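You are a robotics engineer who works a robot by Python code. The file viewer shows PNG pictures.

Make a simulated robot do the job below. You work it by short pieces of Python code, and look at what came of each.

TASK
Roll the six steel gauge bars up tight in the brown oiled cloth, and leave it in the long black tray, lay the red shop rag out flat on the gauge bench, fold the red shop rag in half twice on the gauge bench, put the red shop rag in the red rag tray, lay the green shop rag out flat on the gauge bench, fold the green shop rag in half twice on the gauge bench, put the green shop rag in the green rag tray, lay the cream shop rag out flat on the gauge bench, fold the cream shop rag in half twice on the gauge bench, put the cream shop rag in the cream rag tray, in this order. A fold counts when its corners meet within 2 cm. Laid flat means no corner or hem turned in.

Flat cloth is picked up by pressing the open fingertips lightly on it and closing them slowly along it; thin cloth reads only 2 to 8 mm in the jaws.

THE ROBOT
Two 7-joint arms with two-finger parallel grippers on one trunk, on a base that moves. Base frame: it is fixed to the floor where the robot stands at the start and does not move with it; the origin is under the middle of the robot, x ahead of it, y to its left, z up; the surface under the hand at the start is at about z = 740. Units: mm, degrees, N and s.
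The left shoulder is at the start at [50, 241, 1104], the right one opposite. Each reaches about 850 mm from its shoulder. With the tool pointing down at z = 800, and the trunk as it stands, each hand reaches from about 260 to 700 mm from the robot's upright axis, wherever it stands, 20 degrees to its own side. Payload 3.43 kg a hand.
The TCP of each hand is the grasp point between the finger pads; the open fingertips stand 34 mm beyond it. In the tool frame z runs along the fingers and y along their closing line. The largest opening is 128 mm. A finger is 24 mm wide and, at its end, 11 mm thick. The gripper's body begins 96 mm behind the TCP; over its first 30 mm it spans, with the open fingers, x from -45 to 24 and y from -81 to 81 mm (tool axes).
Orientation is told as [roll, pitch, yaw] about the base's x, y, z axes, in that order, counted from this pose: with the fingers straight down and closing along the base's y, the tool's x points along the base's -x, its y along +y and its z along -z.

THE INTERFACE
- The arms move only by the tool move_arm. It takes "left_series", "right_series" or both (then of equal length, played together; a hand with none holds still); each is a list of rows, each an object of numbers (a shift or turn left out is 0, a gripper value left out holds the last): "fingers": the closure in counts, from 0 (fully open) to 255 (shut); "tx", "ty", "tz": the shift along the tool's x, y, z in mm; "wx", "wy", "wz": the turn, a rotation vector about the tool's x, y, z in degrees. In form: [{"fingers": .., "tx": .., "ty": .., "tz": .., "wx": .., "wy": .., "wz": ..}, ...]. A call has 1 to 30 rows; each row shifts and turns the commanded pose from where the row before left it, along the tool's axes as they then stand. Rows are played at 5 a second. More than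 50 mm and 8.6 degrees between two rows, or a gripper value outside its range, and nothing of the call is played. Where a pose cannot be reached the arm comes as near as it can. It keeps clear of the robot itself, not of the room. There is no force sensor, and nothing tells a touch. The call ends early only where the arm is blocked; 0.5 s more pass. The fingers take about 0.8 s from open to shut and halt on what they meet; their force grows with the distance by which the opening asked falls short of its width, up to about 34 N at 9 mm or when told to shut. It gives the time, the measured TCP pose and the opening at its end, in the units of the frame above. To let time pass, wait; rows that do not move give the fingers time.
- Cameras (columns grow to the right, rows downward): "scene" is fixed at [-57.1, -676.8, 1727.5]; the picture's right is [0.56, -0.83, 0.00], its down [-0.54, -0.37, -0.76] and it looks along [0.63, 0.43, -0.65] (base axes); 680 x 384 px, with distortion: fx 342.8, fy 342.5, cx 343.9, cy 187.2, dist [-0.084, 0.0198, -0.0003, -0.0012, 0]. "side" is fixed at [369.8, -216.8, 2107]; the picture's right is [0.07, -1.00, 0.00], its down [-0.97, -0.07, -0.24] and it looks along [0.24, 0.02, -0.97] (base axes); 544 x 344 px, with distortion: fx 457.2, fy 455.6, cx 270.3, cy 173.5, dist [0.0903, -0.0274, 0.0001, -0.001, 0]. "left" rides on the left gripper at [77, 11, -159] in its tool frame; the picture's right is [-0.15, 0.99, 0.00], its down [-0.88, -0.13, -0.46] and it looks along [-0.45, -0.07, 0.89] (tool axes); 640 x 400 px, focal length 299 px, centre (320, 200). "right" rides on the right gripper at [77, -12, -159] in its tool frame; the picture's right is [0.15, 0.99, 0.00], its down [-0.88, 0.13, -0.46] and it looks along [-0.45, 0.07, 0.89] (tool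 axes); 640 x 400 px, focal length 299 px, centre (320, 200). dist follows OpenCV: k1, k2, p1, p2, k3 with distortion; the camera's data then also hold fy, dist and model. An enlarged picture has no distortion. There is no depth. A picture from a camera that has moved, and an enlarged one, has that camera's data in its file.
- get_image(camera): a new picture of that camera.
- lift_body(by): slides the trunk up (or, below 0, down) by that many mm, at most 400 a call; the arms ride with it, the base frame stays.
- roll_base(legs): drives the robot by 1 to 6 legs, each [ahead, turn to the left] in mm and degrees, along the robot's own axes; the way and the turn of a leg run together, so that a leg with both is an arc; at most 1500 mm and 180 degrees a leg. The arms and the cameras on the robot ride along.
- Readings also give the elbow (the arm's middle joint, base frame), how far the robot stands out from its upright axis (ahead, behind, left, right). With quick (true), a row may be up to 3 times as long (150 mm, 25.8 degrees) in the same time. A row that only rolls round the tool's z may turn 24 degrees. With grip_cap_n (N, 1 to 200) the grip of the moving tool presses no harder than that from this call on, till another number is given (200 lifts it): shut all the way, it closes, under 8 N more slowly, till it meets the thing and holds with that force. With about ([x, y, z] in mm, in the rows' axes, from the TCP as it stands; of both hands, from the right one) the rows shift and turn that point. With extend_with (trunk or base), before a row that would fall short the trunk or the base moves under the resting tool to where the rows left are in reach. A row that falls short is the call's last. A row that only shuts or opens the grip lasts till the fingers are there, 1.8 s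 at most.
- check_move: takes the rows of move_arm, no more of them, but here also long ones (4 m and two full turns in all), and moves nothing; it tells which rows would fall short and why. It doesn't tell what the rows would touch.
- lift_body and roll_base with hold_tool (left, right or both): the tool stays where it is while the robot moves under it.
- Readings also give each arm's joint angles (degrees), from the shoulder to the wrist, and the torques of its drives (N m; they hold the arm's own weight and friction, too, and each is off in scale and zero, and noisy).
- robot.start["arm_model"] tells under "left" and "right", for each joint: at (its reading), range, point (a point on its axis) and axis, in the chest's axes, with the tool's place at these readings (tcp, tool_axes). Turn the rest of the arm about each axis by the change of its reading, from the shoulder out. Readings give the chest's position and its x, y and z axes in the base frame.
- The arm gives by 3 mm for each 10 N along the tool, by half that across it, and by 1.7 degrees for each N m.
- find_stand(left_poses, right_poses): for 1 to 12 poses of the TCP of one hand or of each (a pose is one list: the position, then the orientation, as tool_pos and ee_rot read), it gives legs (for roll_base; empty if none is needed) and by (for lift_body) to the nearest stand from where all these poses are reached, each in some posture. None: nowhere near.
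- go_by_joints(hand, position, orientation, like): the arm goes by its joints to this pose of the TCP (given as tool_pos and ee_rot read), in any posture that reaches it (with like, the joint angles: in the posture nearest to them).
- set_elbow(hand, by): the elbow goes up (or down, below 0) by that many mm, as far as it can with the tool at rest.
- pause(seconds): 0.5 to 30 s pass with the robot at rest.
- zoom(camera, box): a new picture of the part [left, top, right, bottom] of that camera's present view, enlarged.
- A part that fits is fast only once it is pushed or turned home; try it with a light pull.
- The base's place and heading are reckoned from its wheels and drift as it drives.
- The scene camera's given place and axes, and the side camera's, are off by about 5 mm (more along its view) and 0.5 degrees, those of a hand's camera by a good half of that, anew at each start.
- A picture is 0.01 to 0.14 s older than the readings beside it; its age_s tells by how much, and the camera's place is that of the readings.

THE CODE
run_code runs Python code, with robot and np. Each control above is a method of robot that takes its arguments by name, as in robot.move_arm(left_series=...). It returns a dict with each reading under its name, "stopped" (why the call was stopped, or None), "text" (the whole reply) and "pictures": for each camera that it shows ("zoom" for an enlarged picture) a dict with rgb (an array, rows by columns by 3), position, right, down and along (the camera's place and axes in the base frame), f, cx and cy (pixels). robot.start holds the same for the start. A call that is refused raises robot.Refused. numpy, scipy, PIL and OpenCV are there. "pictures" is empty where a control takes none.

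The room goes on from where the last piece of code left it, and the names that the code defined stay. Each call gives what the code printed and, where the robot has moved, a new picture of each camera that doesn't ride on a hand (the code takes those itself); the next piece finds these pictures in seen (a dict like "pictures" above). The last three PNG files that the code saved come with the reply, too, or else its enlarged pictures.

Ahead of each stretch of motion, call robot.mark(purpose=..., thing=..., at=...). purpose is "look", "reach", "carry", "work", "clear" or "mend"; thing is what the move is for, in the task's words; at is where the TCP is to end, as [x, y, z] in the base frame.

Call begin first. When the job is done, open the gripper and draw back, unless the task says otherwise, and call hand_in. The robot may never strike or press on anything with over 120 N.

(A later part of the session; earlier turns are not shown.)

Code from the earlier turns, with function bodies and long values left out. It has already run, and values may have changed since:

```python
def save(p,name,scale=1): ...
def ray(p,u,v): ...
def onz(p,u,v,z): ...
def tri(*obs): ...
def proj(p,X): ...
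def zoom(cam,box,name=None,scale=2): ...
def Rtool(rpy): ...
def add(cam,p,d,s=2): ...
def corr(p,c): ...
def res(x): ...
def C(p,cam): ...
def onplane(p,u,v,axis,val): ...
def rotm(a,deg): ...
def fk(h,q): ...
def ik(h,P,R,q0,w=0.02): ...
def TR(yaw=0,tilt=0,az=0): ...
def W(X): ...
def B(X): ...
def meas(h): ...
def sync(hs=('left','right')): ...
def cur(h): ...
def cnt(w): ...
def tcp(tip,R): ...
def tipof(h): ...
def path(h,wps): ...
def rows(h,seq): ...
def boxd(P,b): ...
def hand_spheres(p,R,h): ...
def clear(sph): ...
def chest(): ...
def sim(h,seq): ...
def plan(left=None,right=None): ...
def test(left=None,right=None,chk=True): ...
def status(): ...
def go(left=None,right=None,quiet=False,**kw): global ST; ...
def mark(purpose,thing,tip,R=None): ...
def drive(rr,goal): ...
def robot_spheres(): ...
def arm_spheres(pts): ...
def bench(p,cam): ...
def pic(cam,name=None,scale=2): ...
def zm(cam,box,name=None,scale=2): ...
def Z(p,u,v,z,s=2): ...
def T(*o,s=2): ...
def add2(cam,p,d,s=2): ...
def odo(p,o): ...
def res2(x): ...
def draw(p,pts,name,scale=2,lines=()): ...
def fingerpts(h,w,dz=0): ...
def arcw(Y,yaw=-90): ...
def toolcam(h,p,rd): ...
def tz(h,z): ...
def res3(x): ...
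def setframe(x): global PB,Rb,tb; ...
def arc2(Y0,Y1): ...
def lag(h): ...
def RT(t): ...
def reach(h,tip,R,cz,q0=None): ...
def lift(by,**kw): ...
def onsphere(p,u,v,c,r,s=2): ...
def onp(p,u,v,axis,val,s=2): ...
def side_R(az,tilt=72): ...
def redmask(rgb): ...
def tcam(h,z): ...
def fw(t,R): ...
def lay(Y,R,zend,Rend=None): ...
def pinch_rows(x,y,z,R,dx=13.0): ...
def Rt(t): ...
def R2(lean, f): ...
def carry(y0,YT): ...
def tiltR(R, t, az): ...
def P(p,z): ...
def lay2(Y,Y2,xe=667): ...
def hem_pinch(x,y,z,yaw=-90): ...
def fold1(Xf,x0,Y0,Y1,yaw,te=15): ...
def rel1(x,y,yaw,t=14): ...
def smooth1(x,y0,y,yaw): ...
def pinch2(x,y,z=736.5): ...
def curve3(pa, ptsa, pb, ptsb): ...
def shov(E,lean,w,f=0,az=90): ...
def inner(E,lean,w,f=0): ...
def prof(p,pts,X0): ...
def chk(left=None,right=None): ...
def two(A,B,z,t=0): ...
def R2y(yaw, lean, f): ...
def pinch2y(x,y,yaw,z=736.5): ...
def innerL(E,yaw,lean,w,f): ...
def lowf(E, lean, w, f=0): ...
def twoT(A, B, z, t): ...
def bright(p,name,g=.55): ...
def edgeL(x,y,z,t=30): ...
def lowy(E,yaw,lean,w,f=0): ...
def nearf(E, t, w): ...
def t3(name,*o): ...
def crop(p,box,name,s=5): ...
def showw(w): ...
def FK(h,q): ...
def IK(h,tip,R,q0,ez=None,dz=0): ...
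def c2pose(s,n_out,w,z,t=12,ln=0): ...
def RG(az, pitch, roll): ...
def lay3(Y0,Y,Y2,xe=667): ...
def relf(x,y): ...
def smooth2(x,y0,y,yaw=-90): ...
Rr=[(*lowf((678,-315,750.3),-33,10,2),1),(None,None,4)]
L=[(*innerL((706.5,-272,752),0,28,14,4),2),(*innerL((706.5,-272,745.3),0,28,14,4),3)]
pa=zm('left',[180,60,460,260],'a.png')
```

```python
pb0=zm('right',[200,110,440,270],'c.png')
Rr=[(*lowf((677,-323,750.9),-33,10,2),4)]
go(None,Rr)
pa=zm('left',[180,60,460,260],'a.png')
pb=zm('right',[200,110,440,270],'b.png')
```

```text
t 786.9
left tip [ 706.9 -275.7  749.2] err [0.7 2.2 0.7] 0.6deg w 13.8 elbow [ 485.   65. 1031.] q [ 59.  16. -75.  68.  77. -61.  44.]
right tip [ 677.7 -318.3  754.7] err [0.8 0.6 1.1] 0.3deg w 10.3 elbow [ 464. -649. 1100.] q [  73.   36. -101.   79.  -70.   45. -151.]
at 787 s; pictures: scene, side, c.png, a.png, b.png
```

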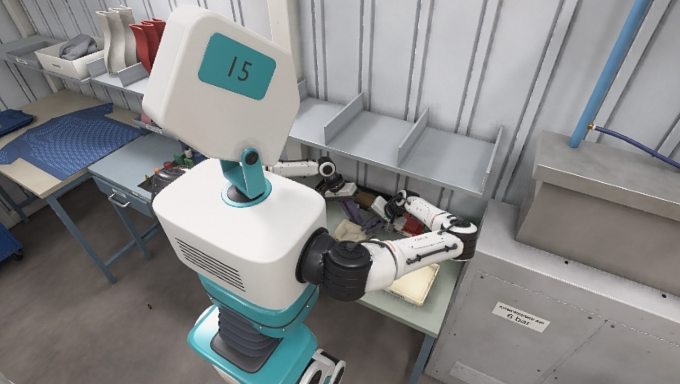

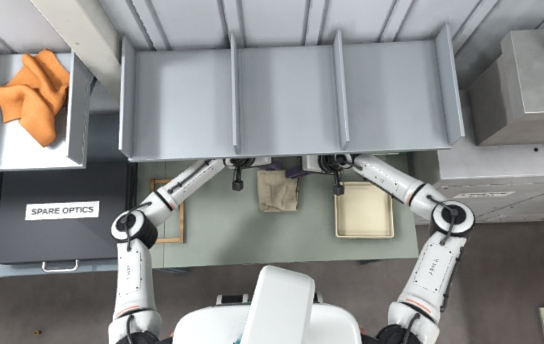

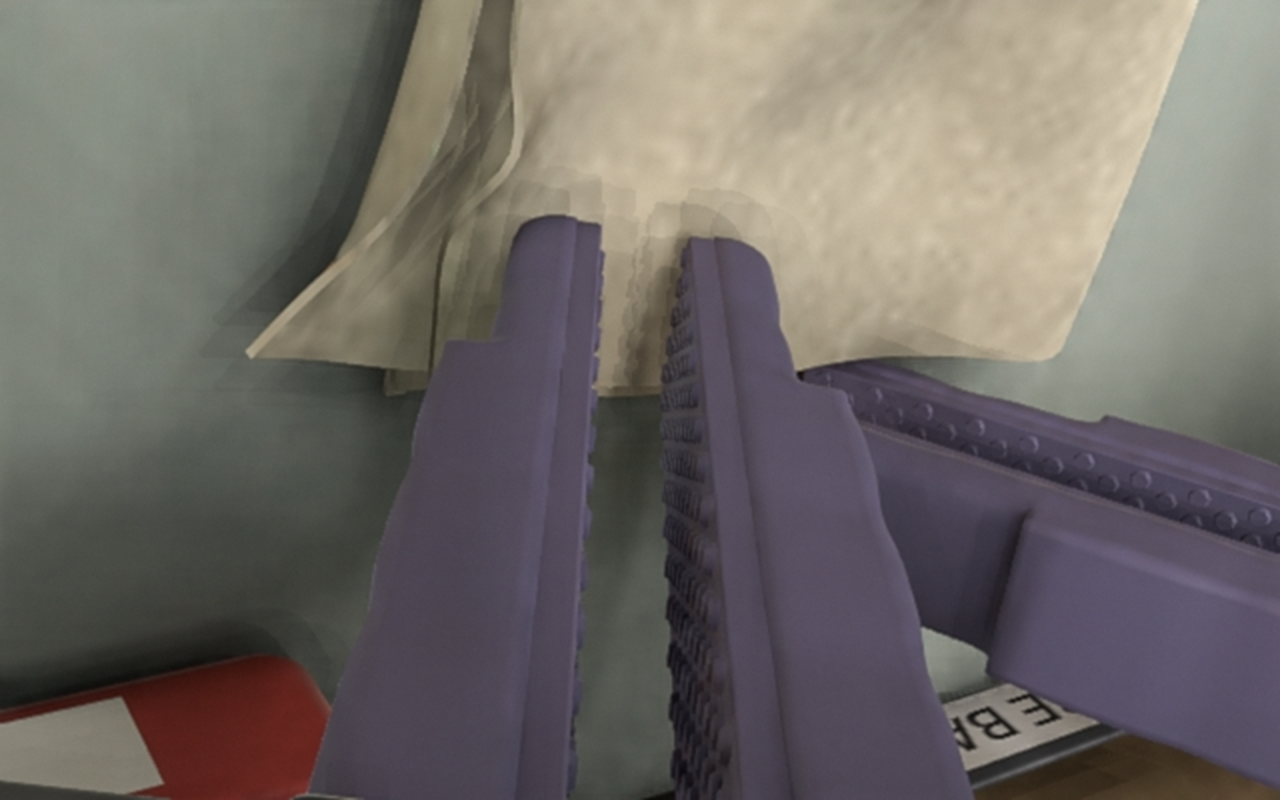

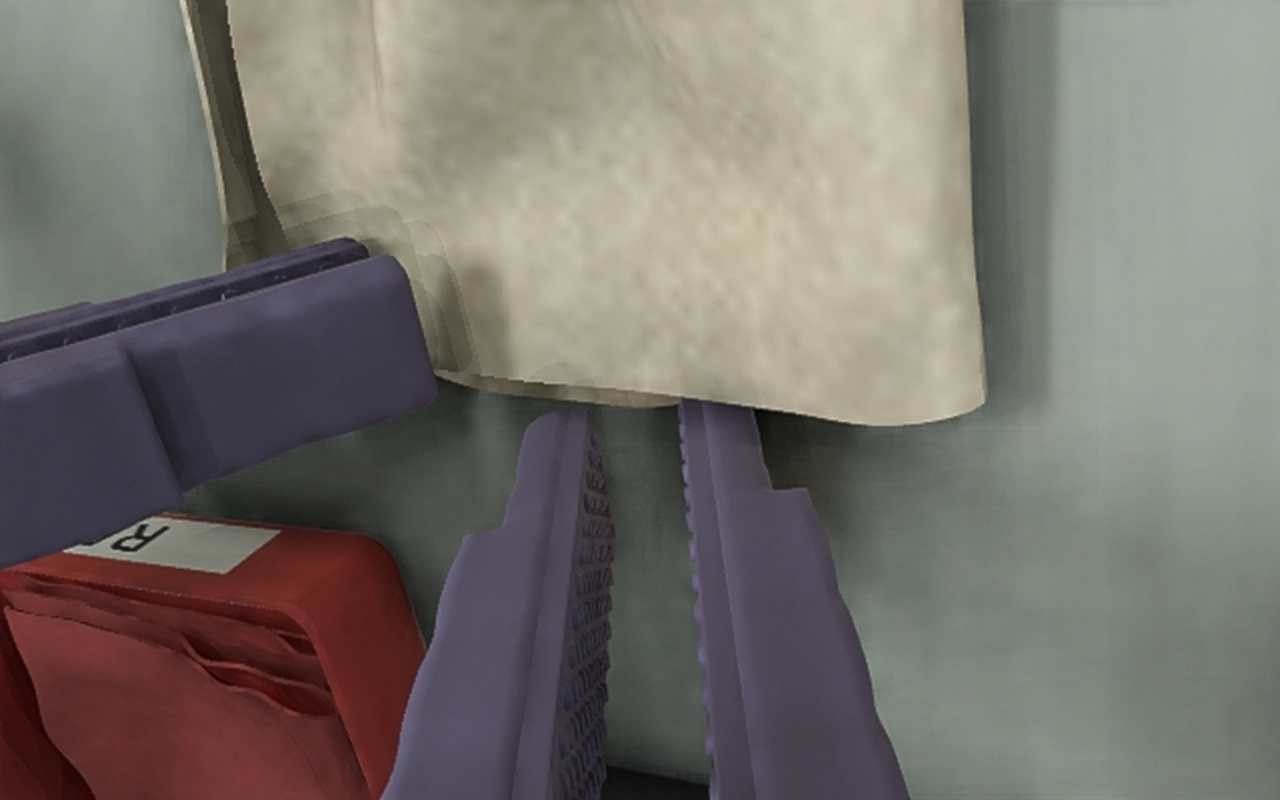

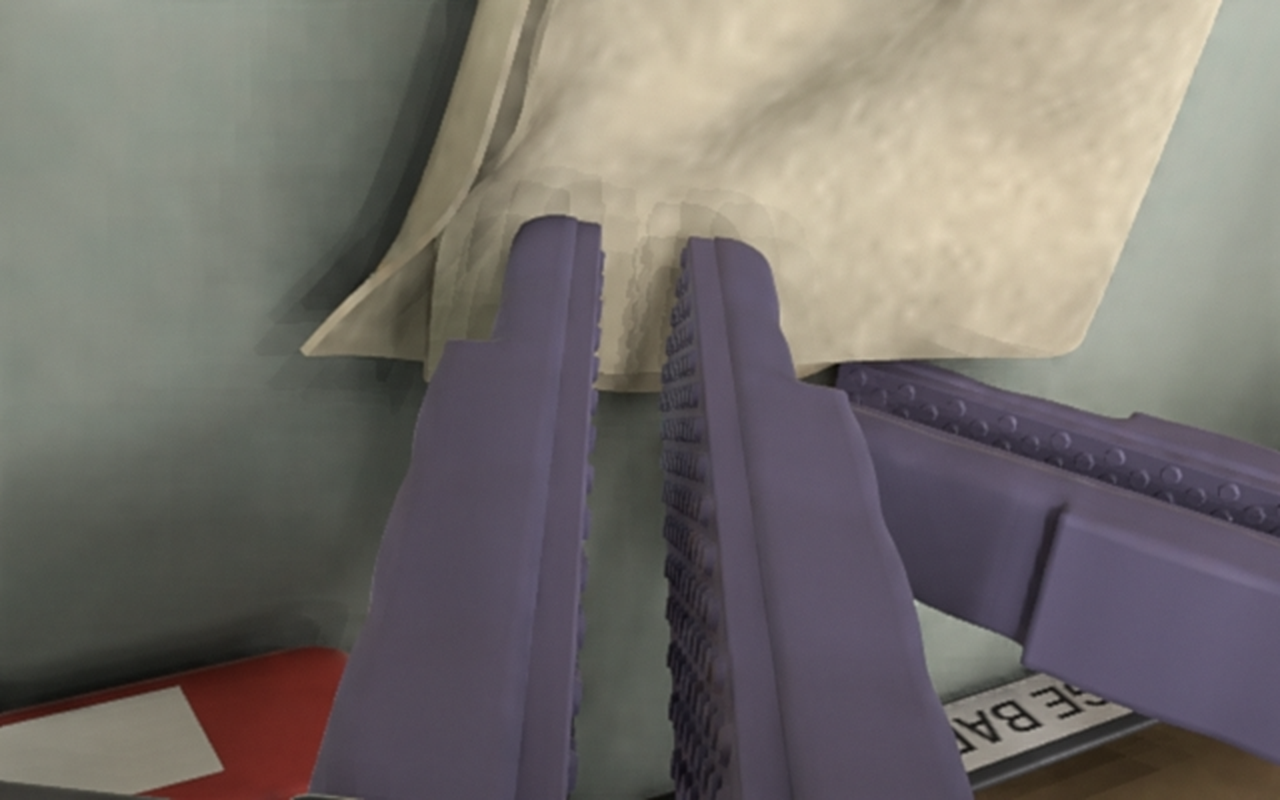

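```python
print('c3',Z(pb0,248,355,749).round(1),Z(pb,302,352,749).round(1),'c4',Z(pb0,428,385,745).round(1),Z(pb,427,380,745).round(1))
Rr=[(*lowf((675,-335,750.3),-33,10,2),5)]
go(None,Rr)
pa=zm('left',[180,60,460,260],'a.png')
pb=zm('right',[200,110,440,270],'b.png')
pc=zm('side',[245,155,315,215],'c.png')
```

```text
c3 [ 682.  -362.2  749. ] [ 681.8 -363.3  749. ] c4 [ 691.8 -335.1  745. ] [ 690.4 -343.3  745. ]
t 788.2
left tip [ 706.9 -275.7  749.2] err [0.7 2.2 0.7] 0.6deg w 13.8 elbow [ 485.   65. 1031.] q [ 59.  16. -75.  68.  77. -61.  44.]
right tip [ 674.6 -330.2  753.9] err [-0.3  0.7  0.9] 0.3deg w 10.3 elbow [ 462. -656. 1099.] q [  73.   38. -101.   80.  -70.   46. -153.]
at 788 s; pictures: scene, side, a.png, b.png, c.png
```

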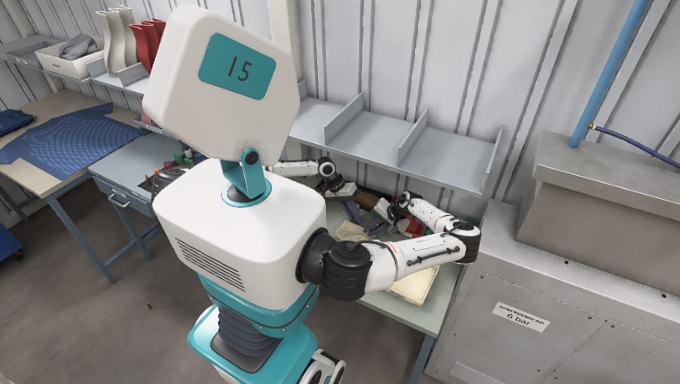

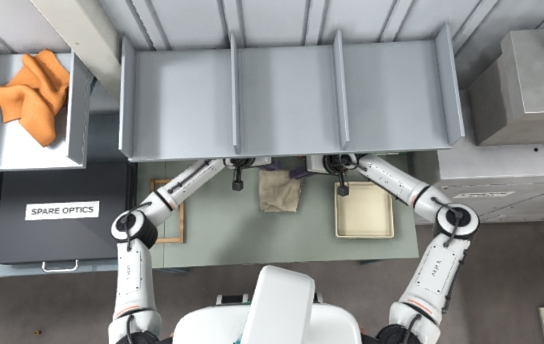

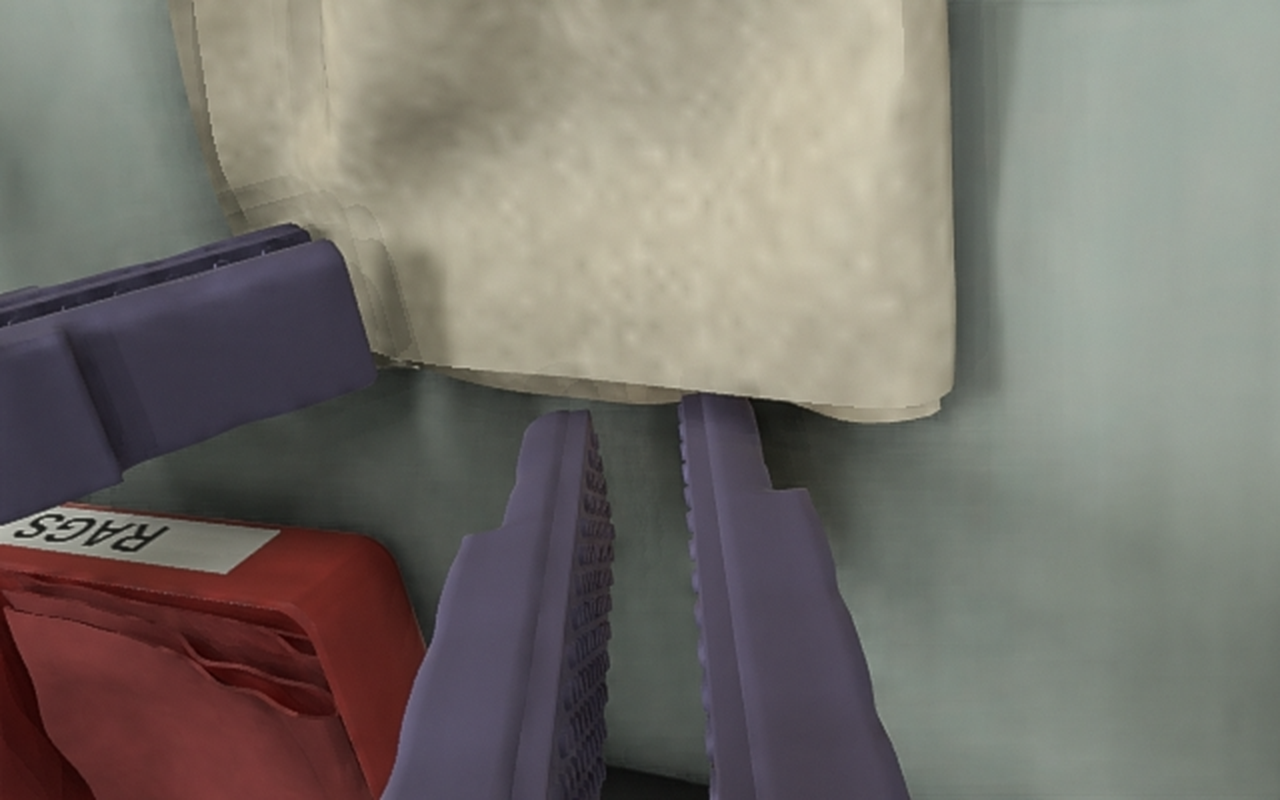

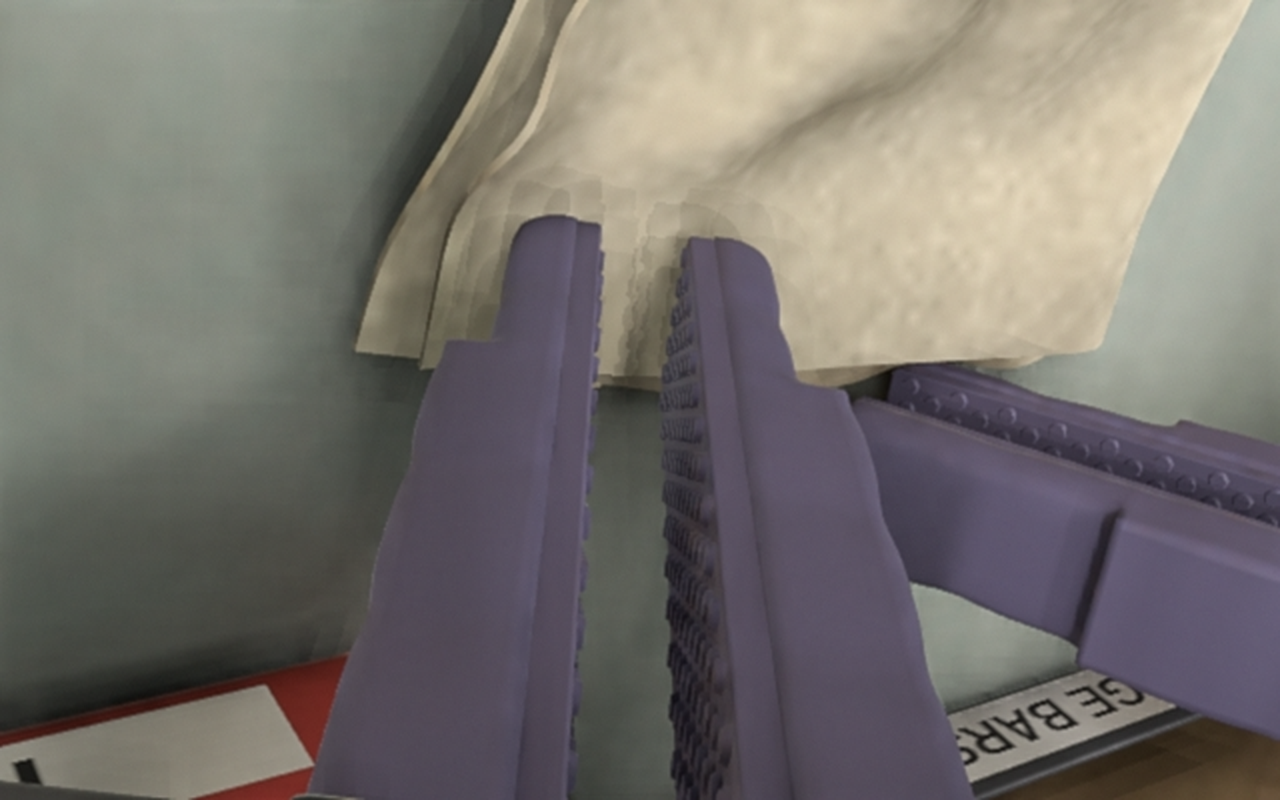

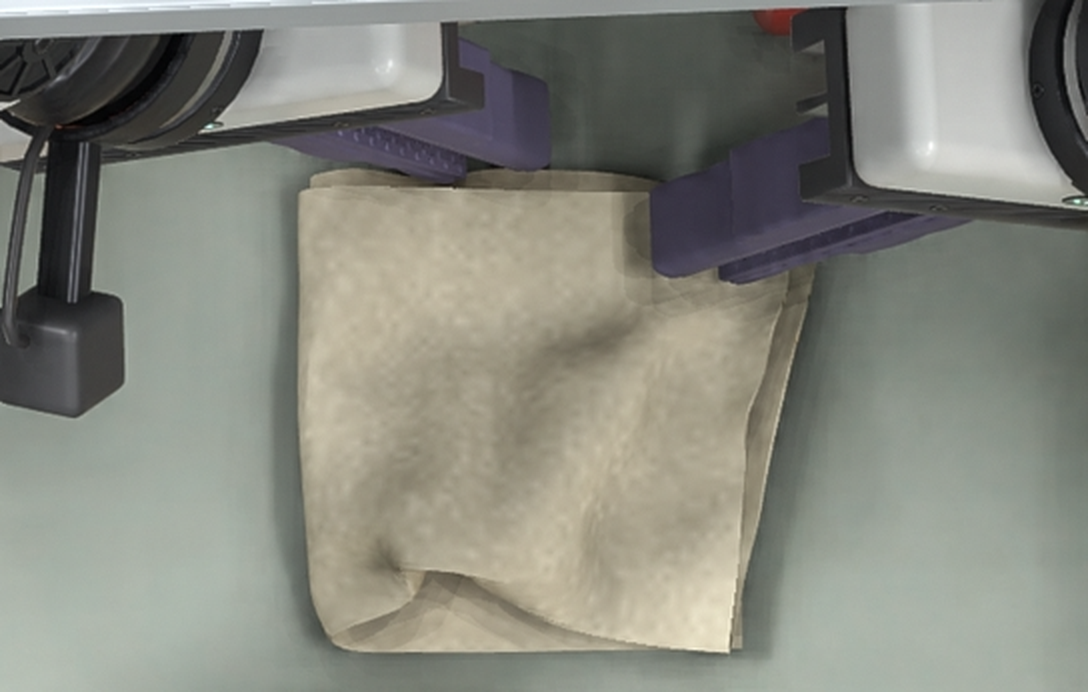

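```python
print('c3',Z(pb,357,350,743).round(1),'c4',Z(pb,421,367,744).round(1))
L=[(*innerL((709,-272,755),0,28,14,3),2),(*innerL((703,-269,768),0,28,14,2),1),(*innerL((678,-265,766),0,28,14,2),2),(*innerL((676,-265,750.5),0,28,14,2),2),(*innerL((678,-253,750.5),0,28,14,2),4)]
Rr=[(*lowf((675,-335,760),-33,10,2),2),(*lowf((688,-372,782),-28,30,4),4,30),(None,None,5)]
test(L,Rr)
mark('mend','cream shop rag',*innerL((680,-242,750.5),0,28,14,2))
go(L,Rr)
pa=zm('left',[180,60,460,260],'a.png')
pb=zm('right',[260,90,500,250],'b.png')
pc=zm('side',[245,155,315,215],'c.png')
```

```text
c3 [ 682.6 -365.3  743. ] c4 [ 685.8 -356.3  744. ]
 sim left ik err 0.0 clearance (41, 'shelf', 26, 2) q end [ 58.  21. -75.  76.  78. -62.  47.] j4 66.0 77.0 |j6| 64.0 |j7| 49.0
 sim right ik err 0.0 clearance (11, 'shelf', 26, 5) q end [  79.   41. -102.   84.  -74.   49. -148.] j4 80.0 84.0 |j6| 49.0 |j7| 153.0
  left 11 rows, max step 14.4 mm 1.0 deg
  right 11 rows, max step 13.4 mm 1.3 deg
  hand-hand gap (46, 0)
   every row is in reach
t 790.7
left tip [ 677.  -257.1  753.2] err [-0.9  1.9 -0.5] 0.5deg w 13.9 elbow [ 474.   95. 1025.] q [ 57.  21. -74.  76.  77. -63.  47.]
right tip [ 688.6 -358.9  789.7] err [1.2 0.1 0.8] 0.4deg w 30.3 elbow [ 459. -670. 1129.] q [  79.   40. -102.   84.  -74.   50. -147.]
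at 791 s; pictures: scene, side, a.png, b.png, c.png
```

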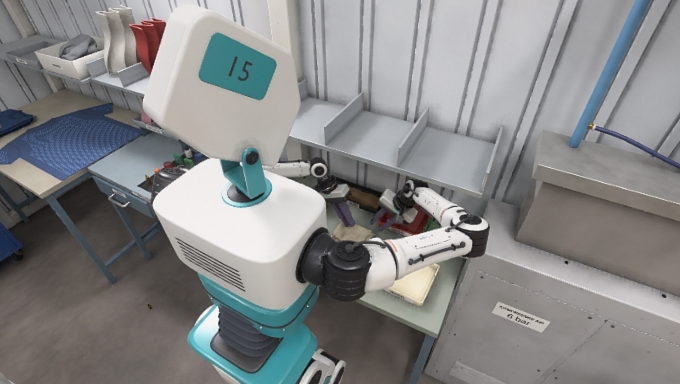

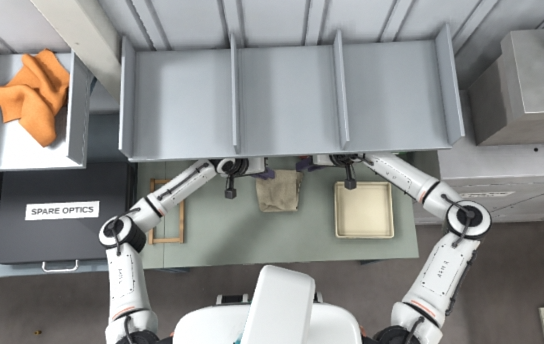

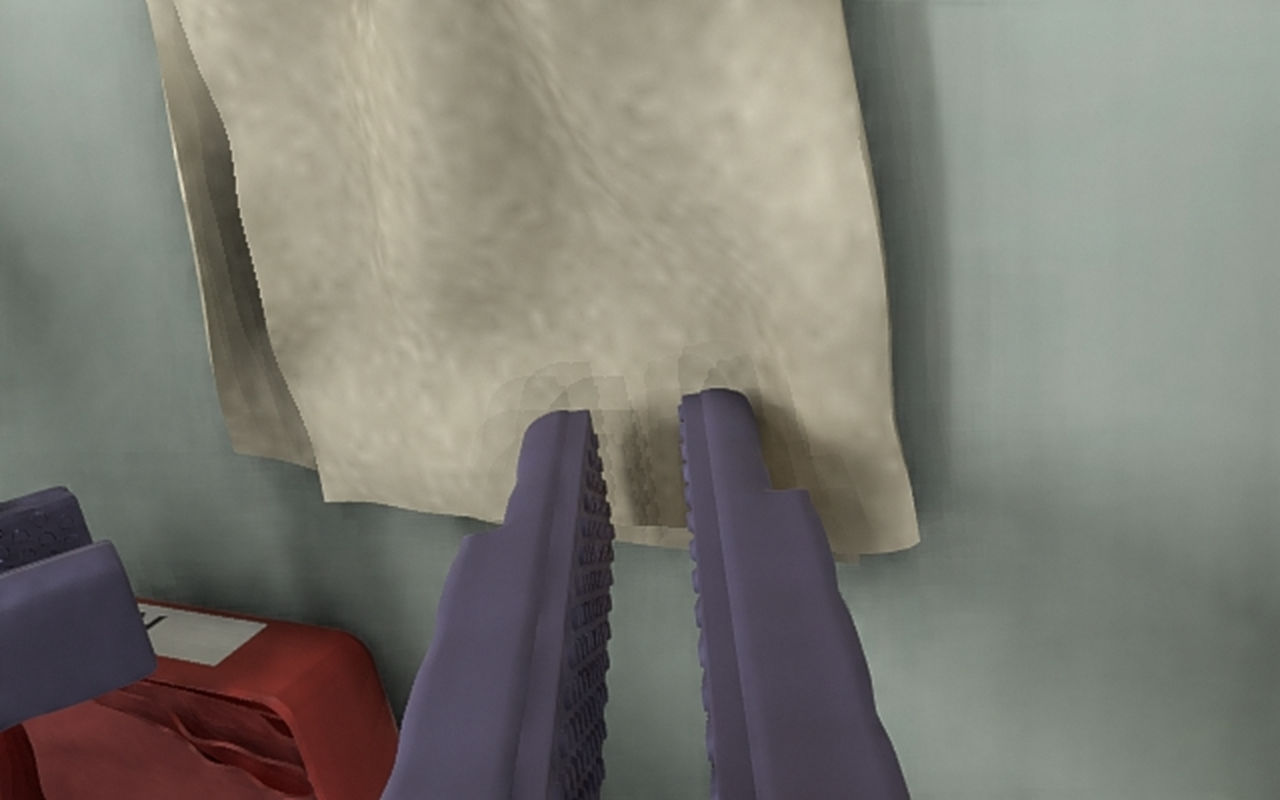

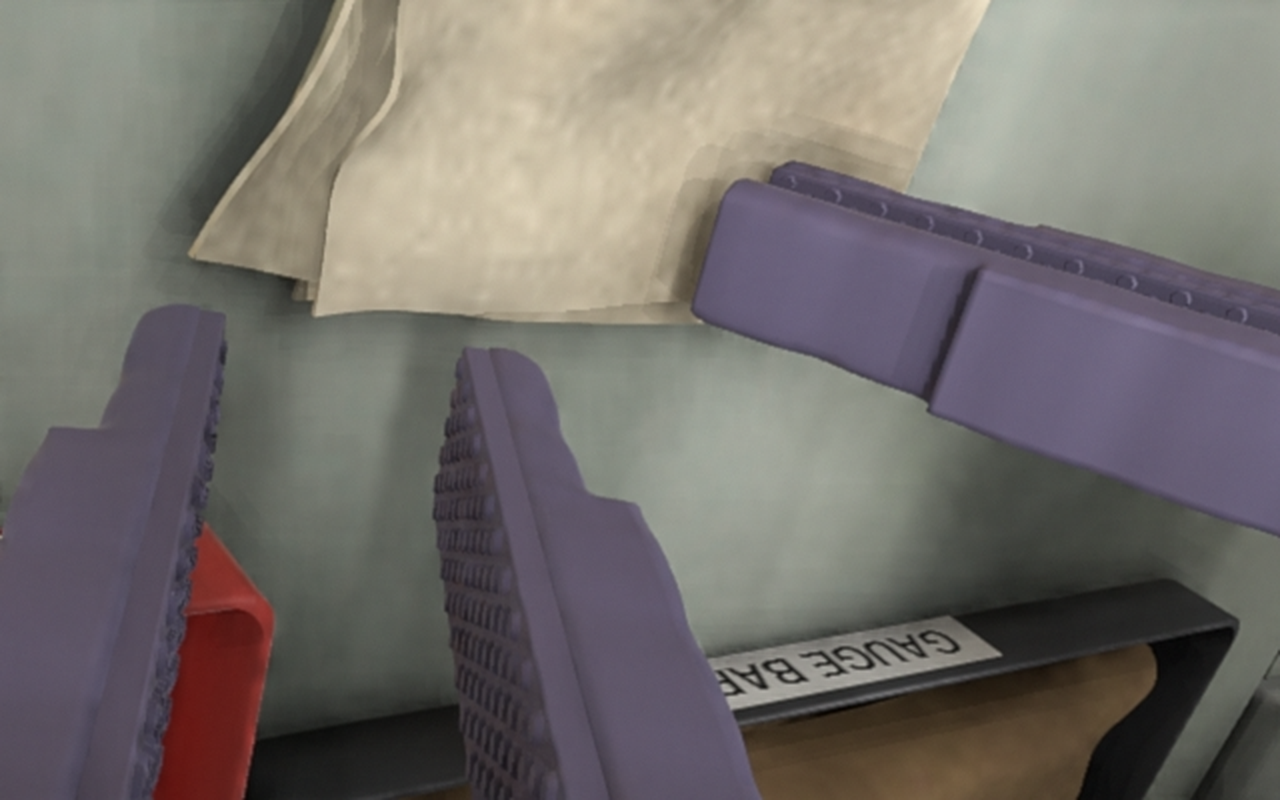

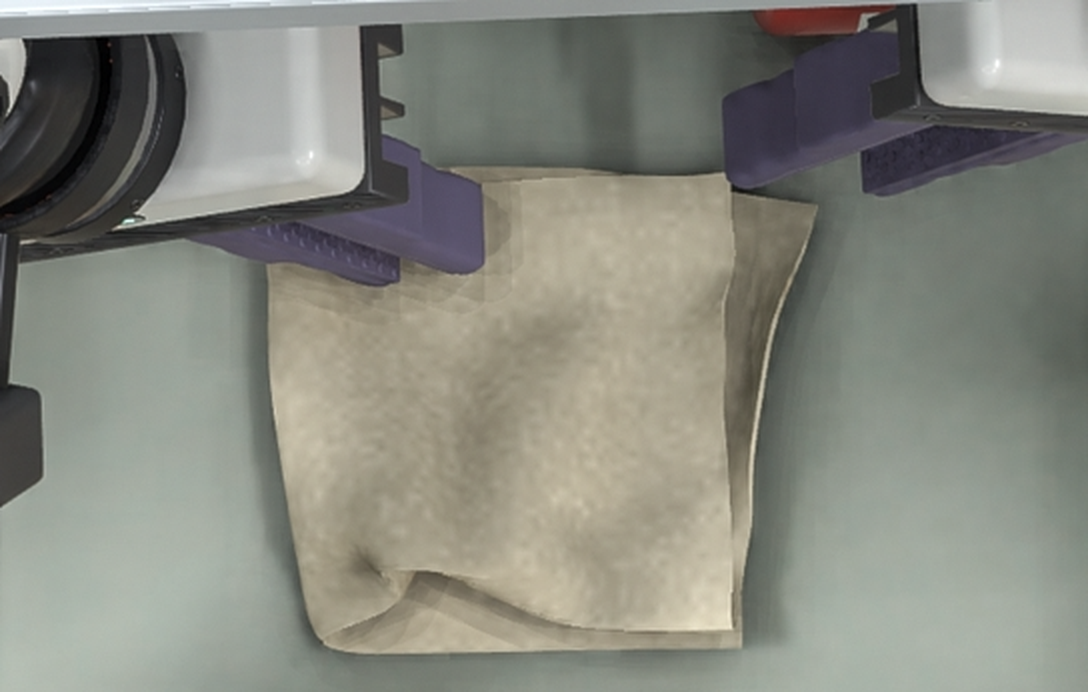

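```python
def corners(p,pts):
    for n,(u,v,z) in pts.items(): print(n,Z(p,u,v,z).round(1),end=' ')
    print()
corners(pb,dict(c3=(190,257,747),c4=(313,316,748),c1=(293,298,741.5)))
L=[(*innerL((676,-271,750.8),0,28,14,2),5)]
go(L,None)
pb=zm('right',[260,90,500,250],'b.png')
pc=zm('side',[245,155,315,215],'c.png')
```

```text
c3 [ 683.7 -361.4  747. ] c4 [ 693.7 -338.5  748. ] c1 [ 693.3 -339.1  741.5] 
t 792.2
left tip [ 675.8 -274.6  753.3] err [-0.1  2.4 -0.6] 0.5deg w 13.9 elbow [ 477.   79. 1028.] q [ 58.  19. -75.  75.  76. -62.  49.]
right tip [ 688.6 -358.8  789.5] err [1.2 0.2 0.6] 0.6deg w 30.3 elbow [ 459. -670. 1132.] q [  79.   40. -102.   83.  -74.   50. -148.]
at 792 s; pictures: scene, side, b.png, c.png
```

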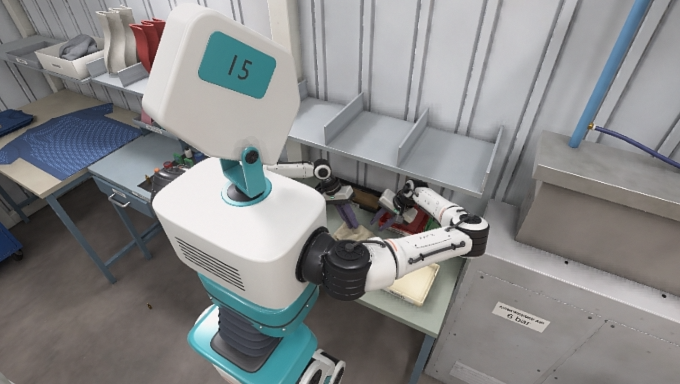

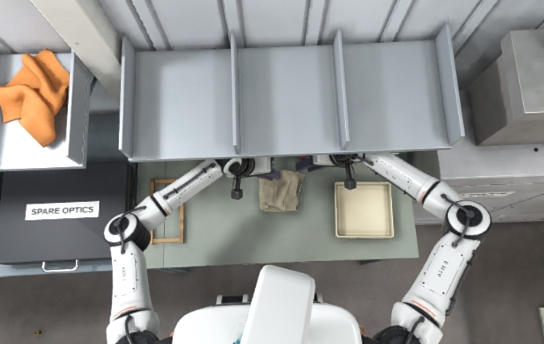

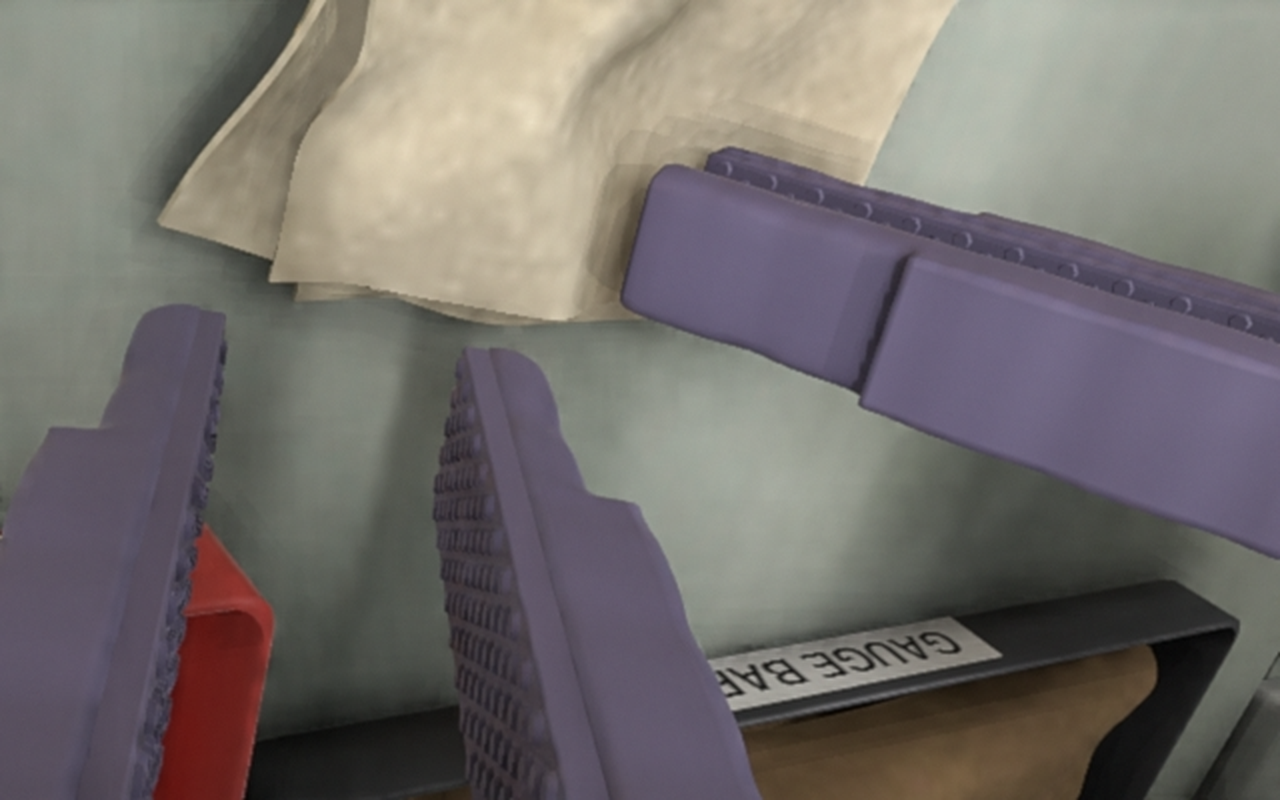

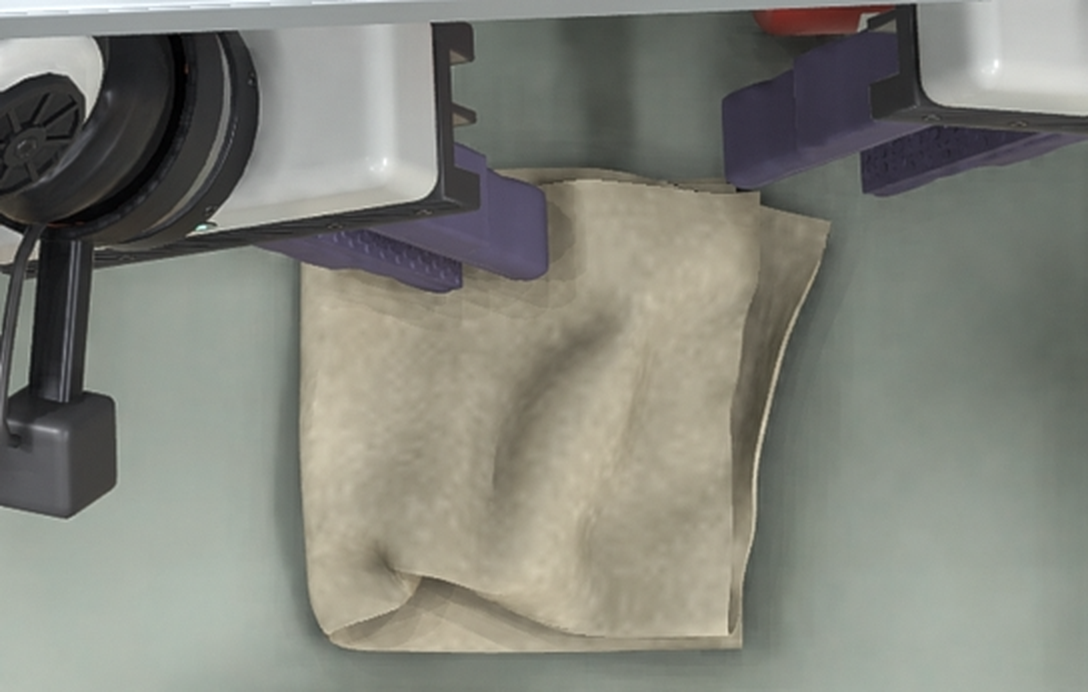

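```python
L=[(*innerL((676,-271,746.5),0,28,14,2),2),(*innerL((677,-256,746.5),0,28,14,2),5)]
go(L,None)
pb=zm('right',[260,90,500,250],'b.png')
pc=zm('side',[245,155,315,215],'c.png')
```

```text
t 793.8
left tip [ 676.1 -263.1  752.6] err [-0.8 -0.8  2.8] 0.2deg w 13.3 elbow [ 474.   90. 1026.] q [ 57.  21. -75.  76.  77. -62.  47.]
right tip [ 688.5 -358.9  789.7] err [ 1.1 -0.   0.8] 0.4deg w 30.3 elbow [ 459. -670. 1132.] q [  79.   40. -102.   83.  -74.   50. -148.]
at 794 s; pictures: scene, side, b.png, c.png
```

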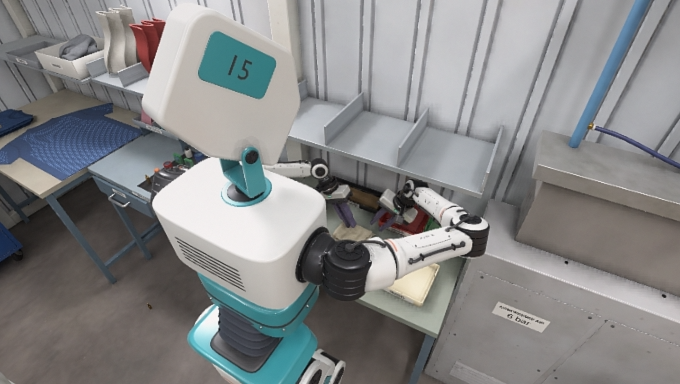

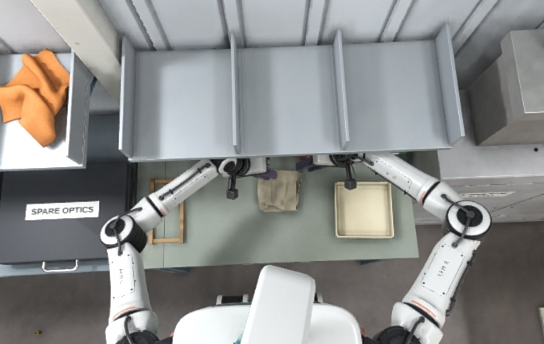

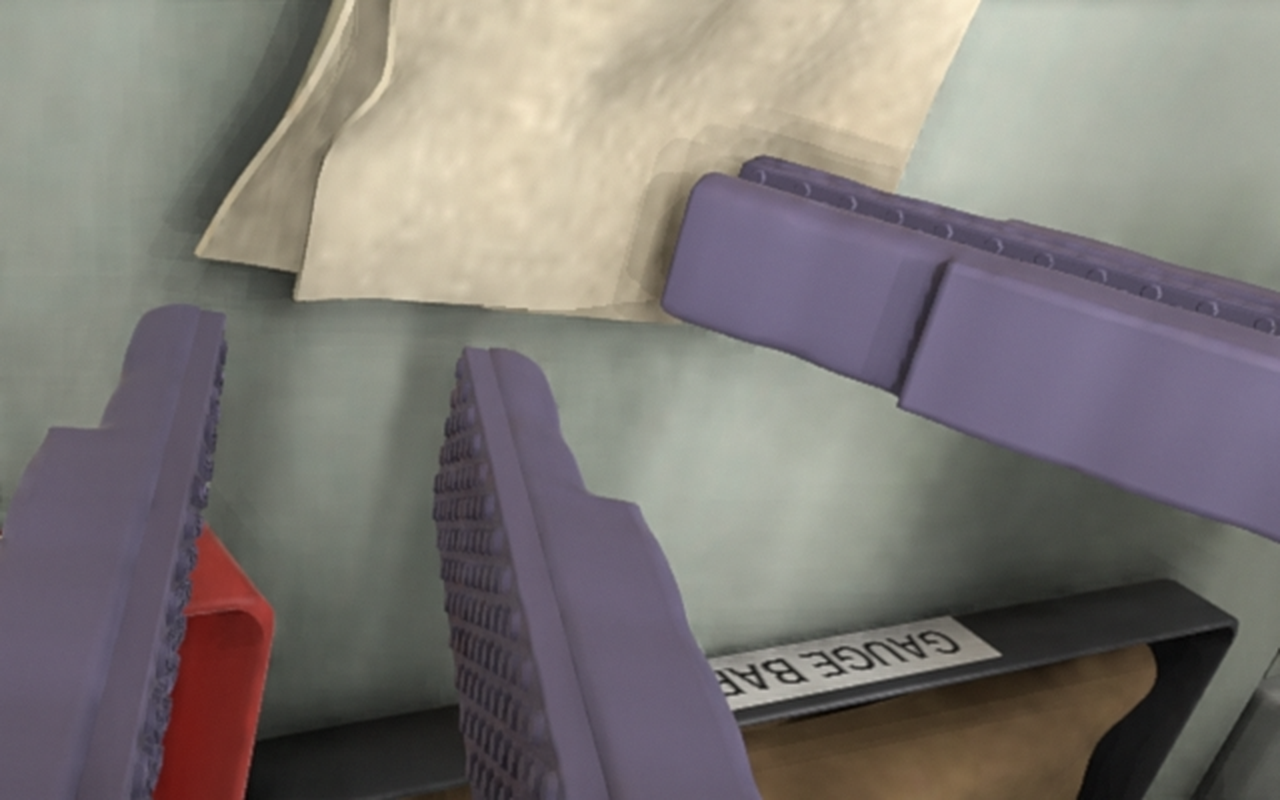

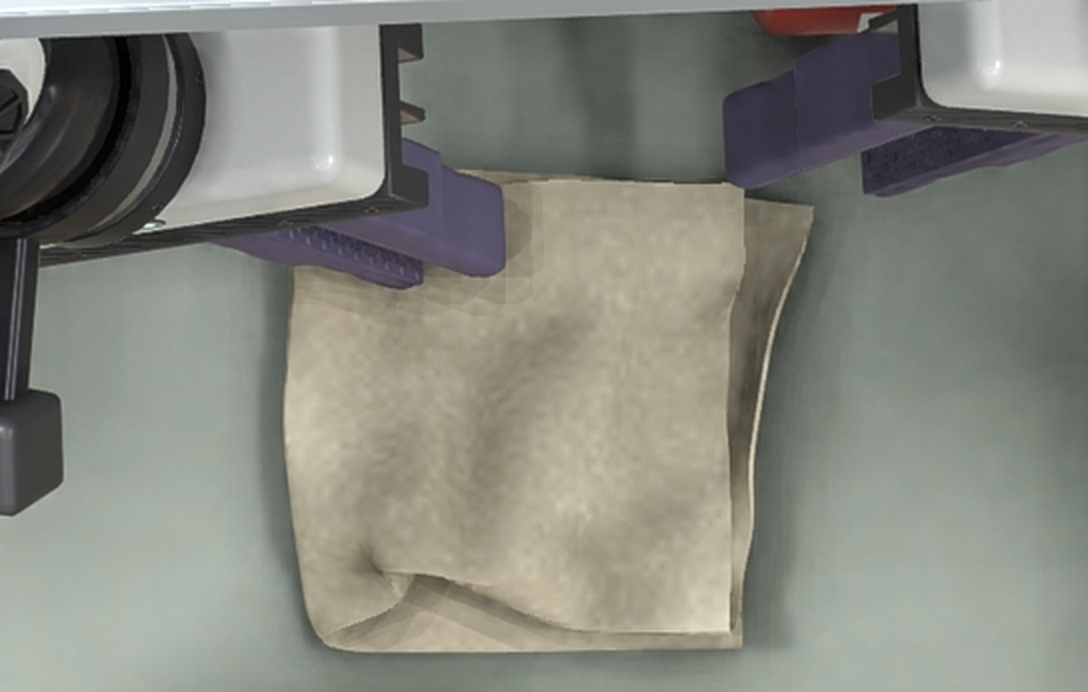

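```python
L=[(*innerL((679,-244,746.8),0,28,14,2),5)]
go(L,None)
pb=zm('right',[260,90,500,250],'b.png')
pc=zm('side',[245,155,315,215],'c.png')
pa=zm('left',[180,60,460,260],'a.png')
```

```text
t 795.1
left tip [ 678.5 -250.   753.3] err [-0.4  0.3  3.2] 0.2deg w 13.3 elbow [ 470.  101. 1028.] q [ 57.  22. -74.  76.  78. -62.  46.]
right tip [ 688.5 -358.9  789.8] err [ 1.1 -0.   0.9] 0.4deg w 30.3 elbow [ 459. -670. 1132.] q [  79.   40. -102.   83.  -74.   50. -148.]
at 795 s; pictures: scene, side, b.png, c.png, a.png
```

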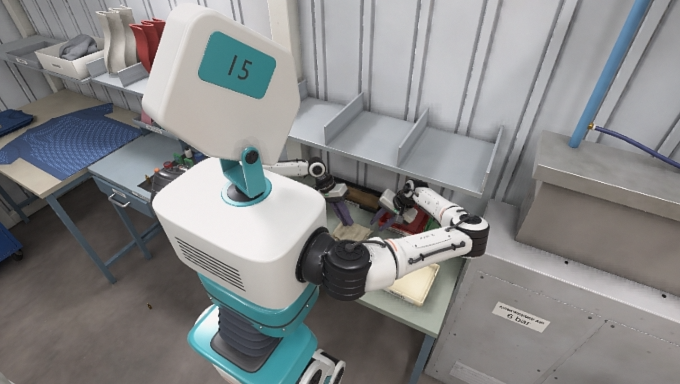

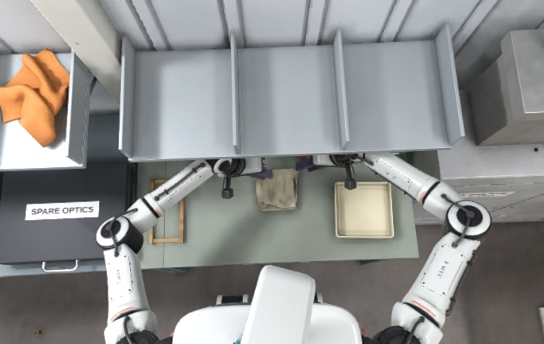

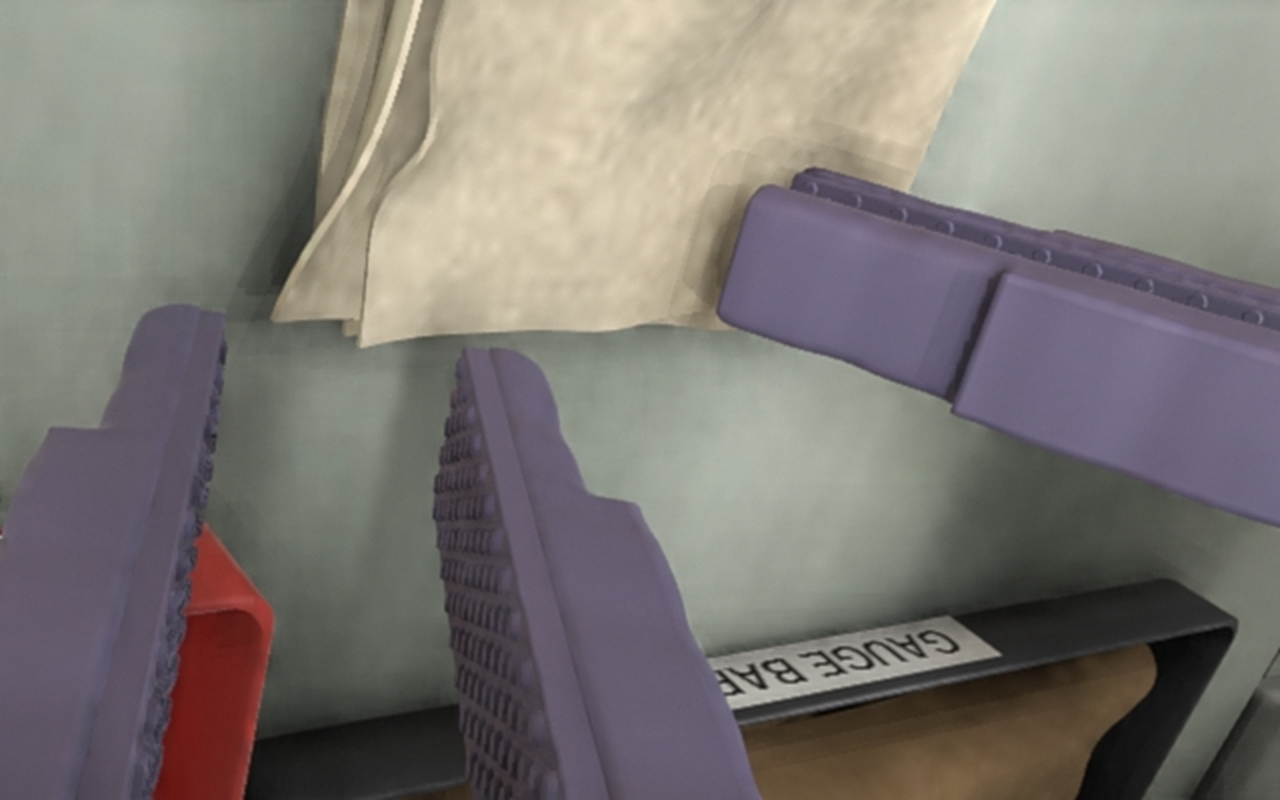

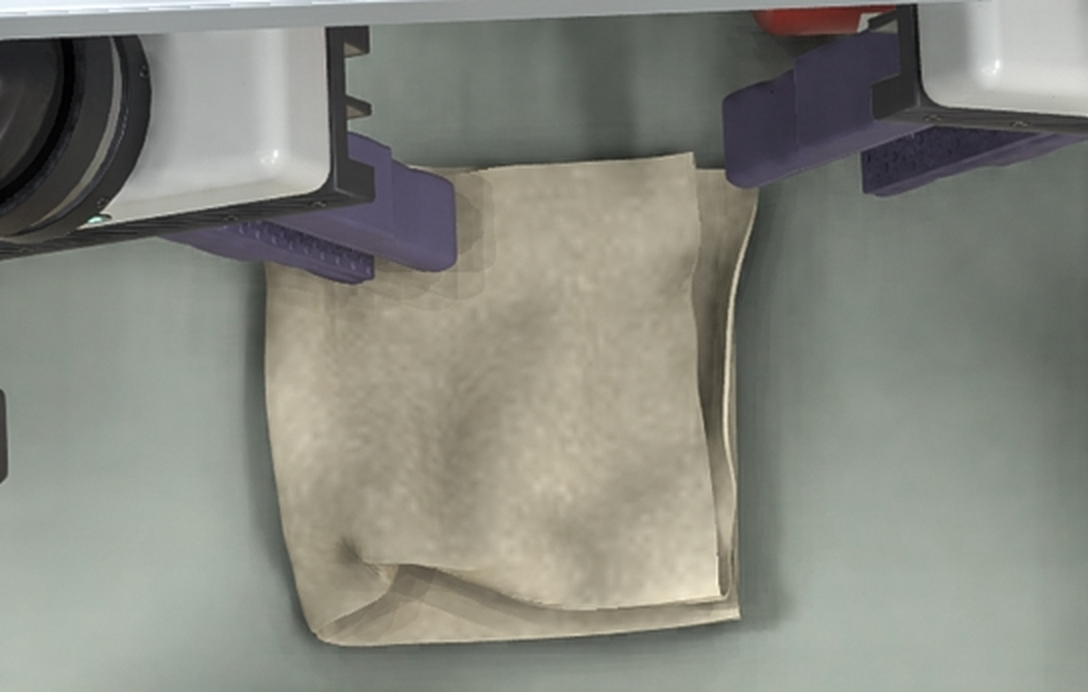

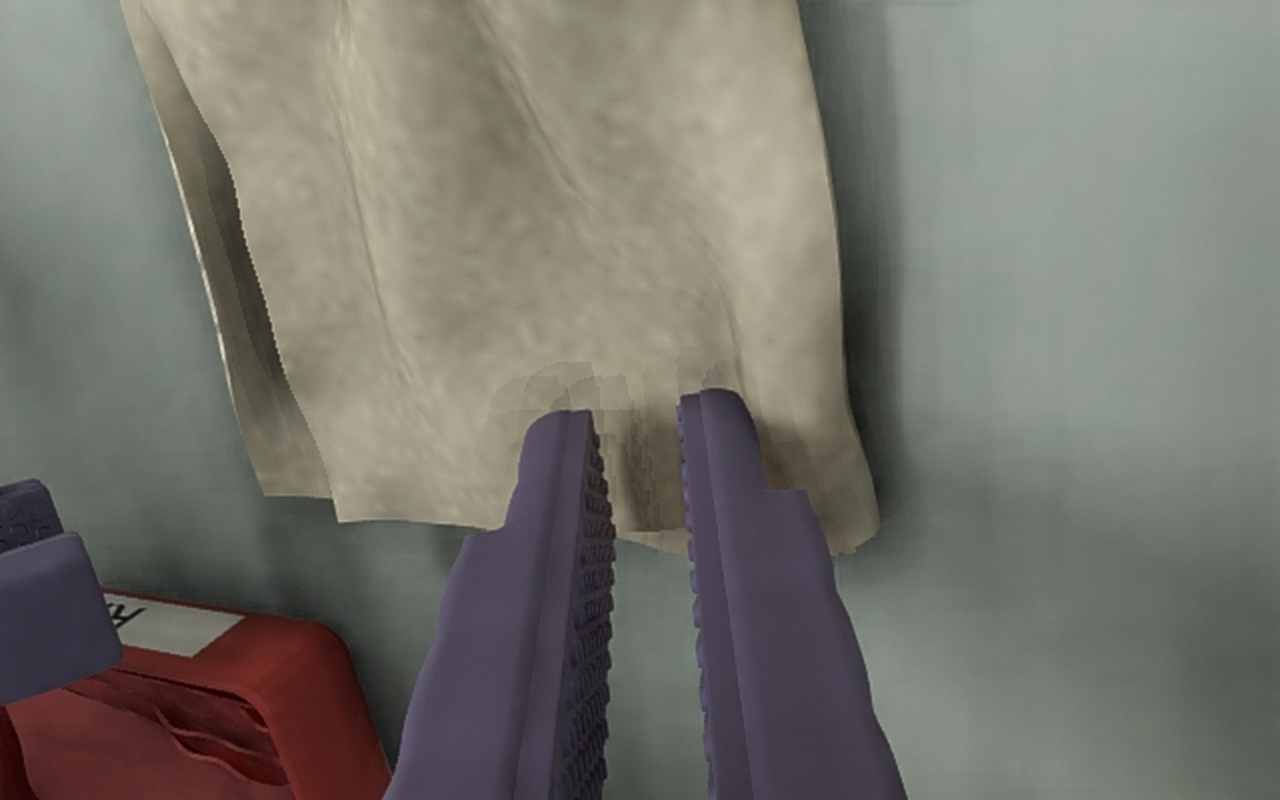

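```python
c3=t3('c3',(pa,264,494),(pb,273,319));c4=t3('c4',(pa,338,521),(pb,359,347))
pz=zm('right',[300,130,360,170],'a.png')
print(Z(pb,343,335,741.5).round(1),np.linalg.norm(c3-c4))
print(Z(pc,740,618,742).round(1),Z(pc,722,598,758).round(1))
```

```text
c3 [ 692.3 -348.1  752.2] [0.2 0.2]
c4 [ 698.3 -330.3  750.7] [0. 0.]
[ 700.4 -328.1  741.5] 18.866252724957295
[ 573.5 -338.2  742. ] [ 576.3 -332.8  758. ]
at 795 s; pictures: a.png
```

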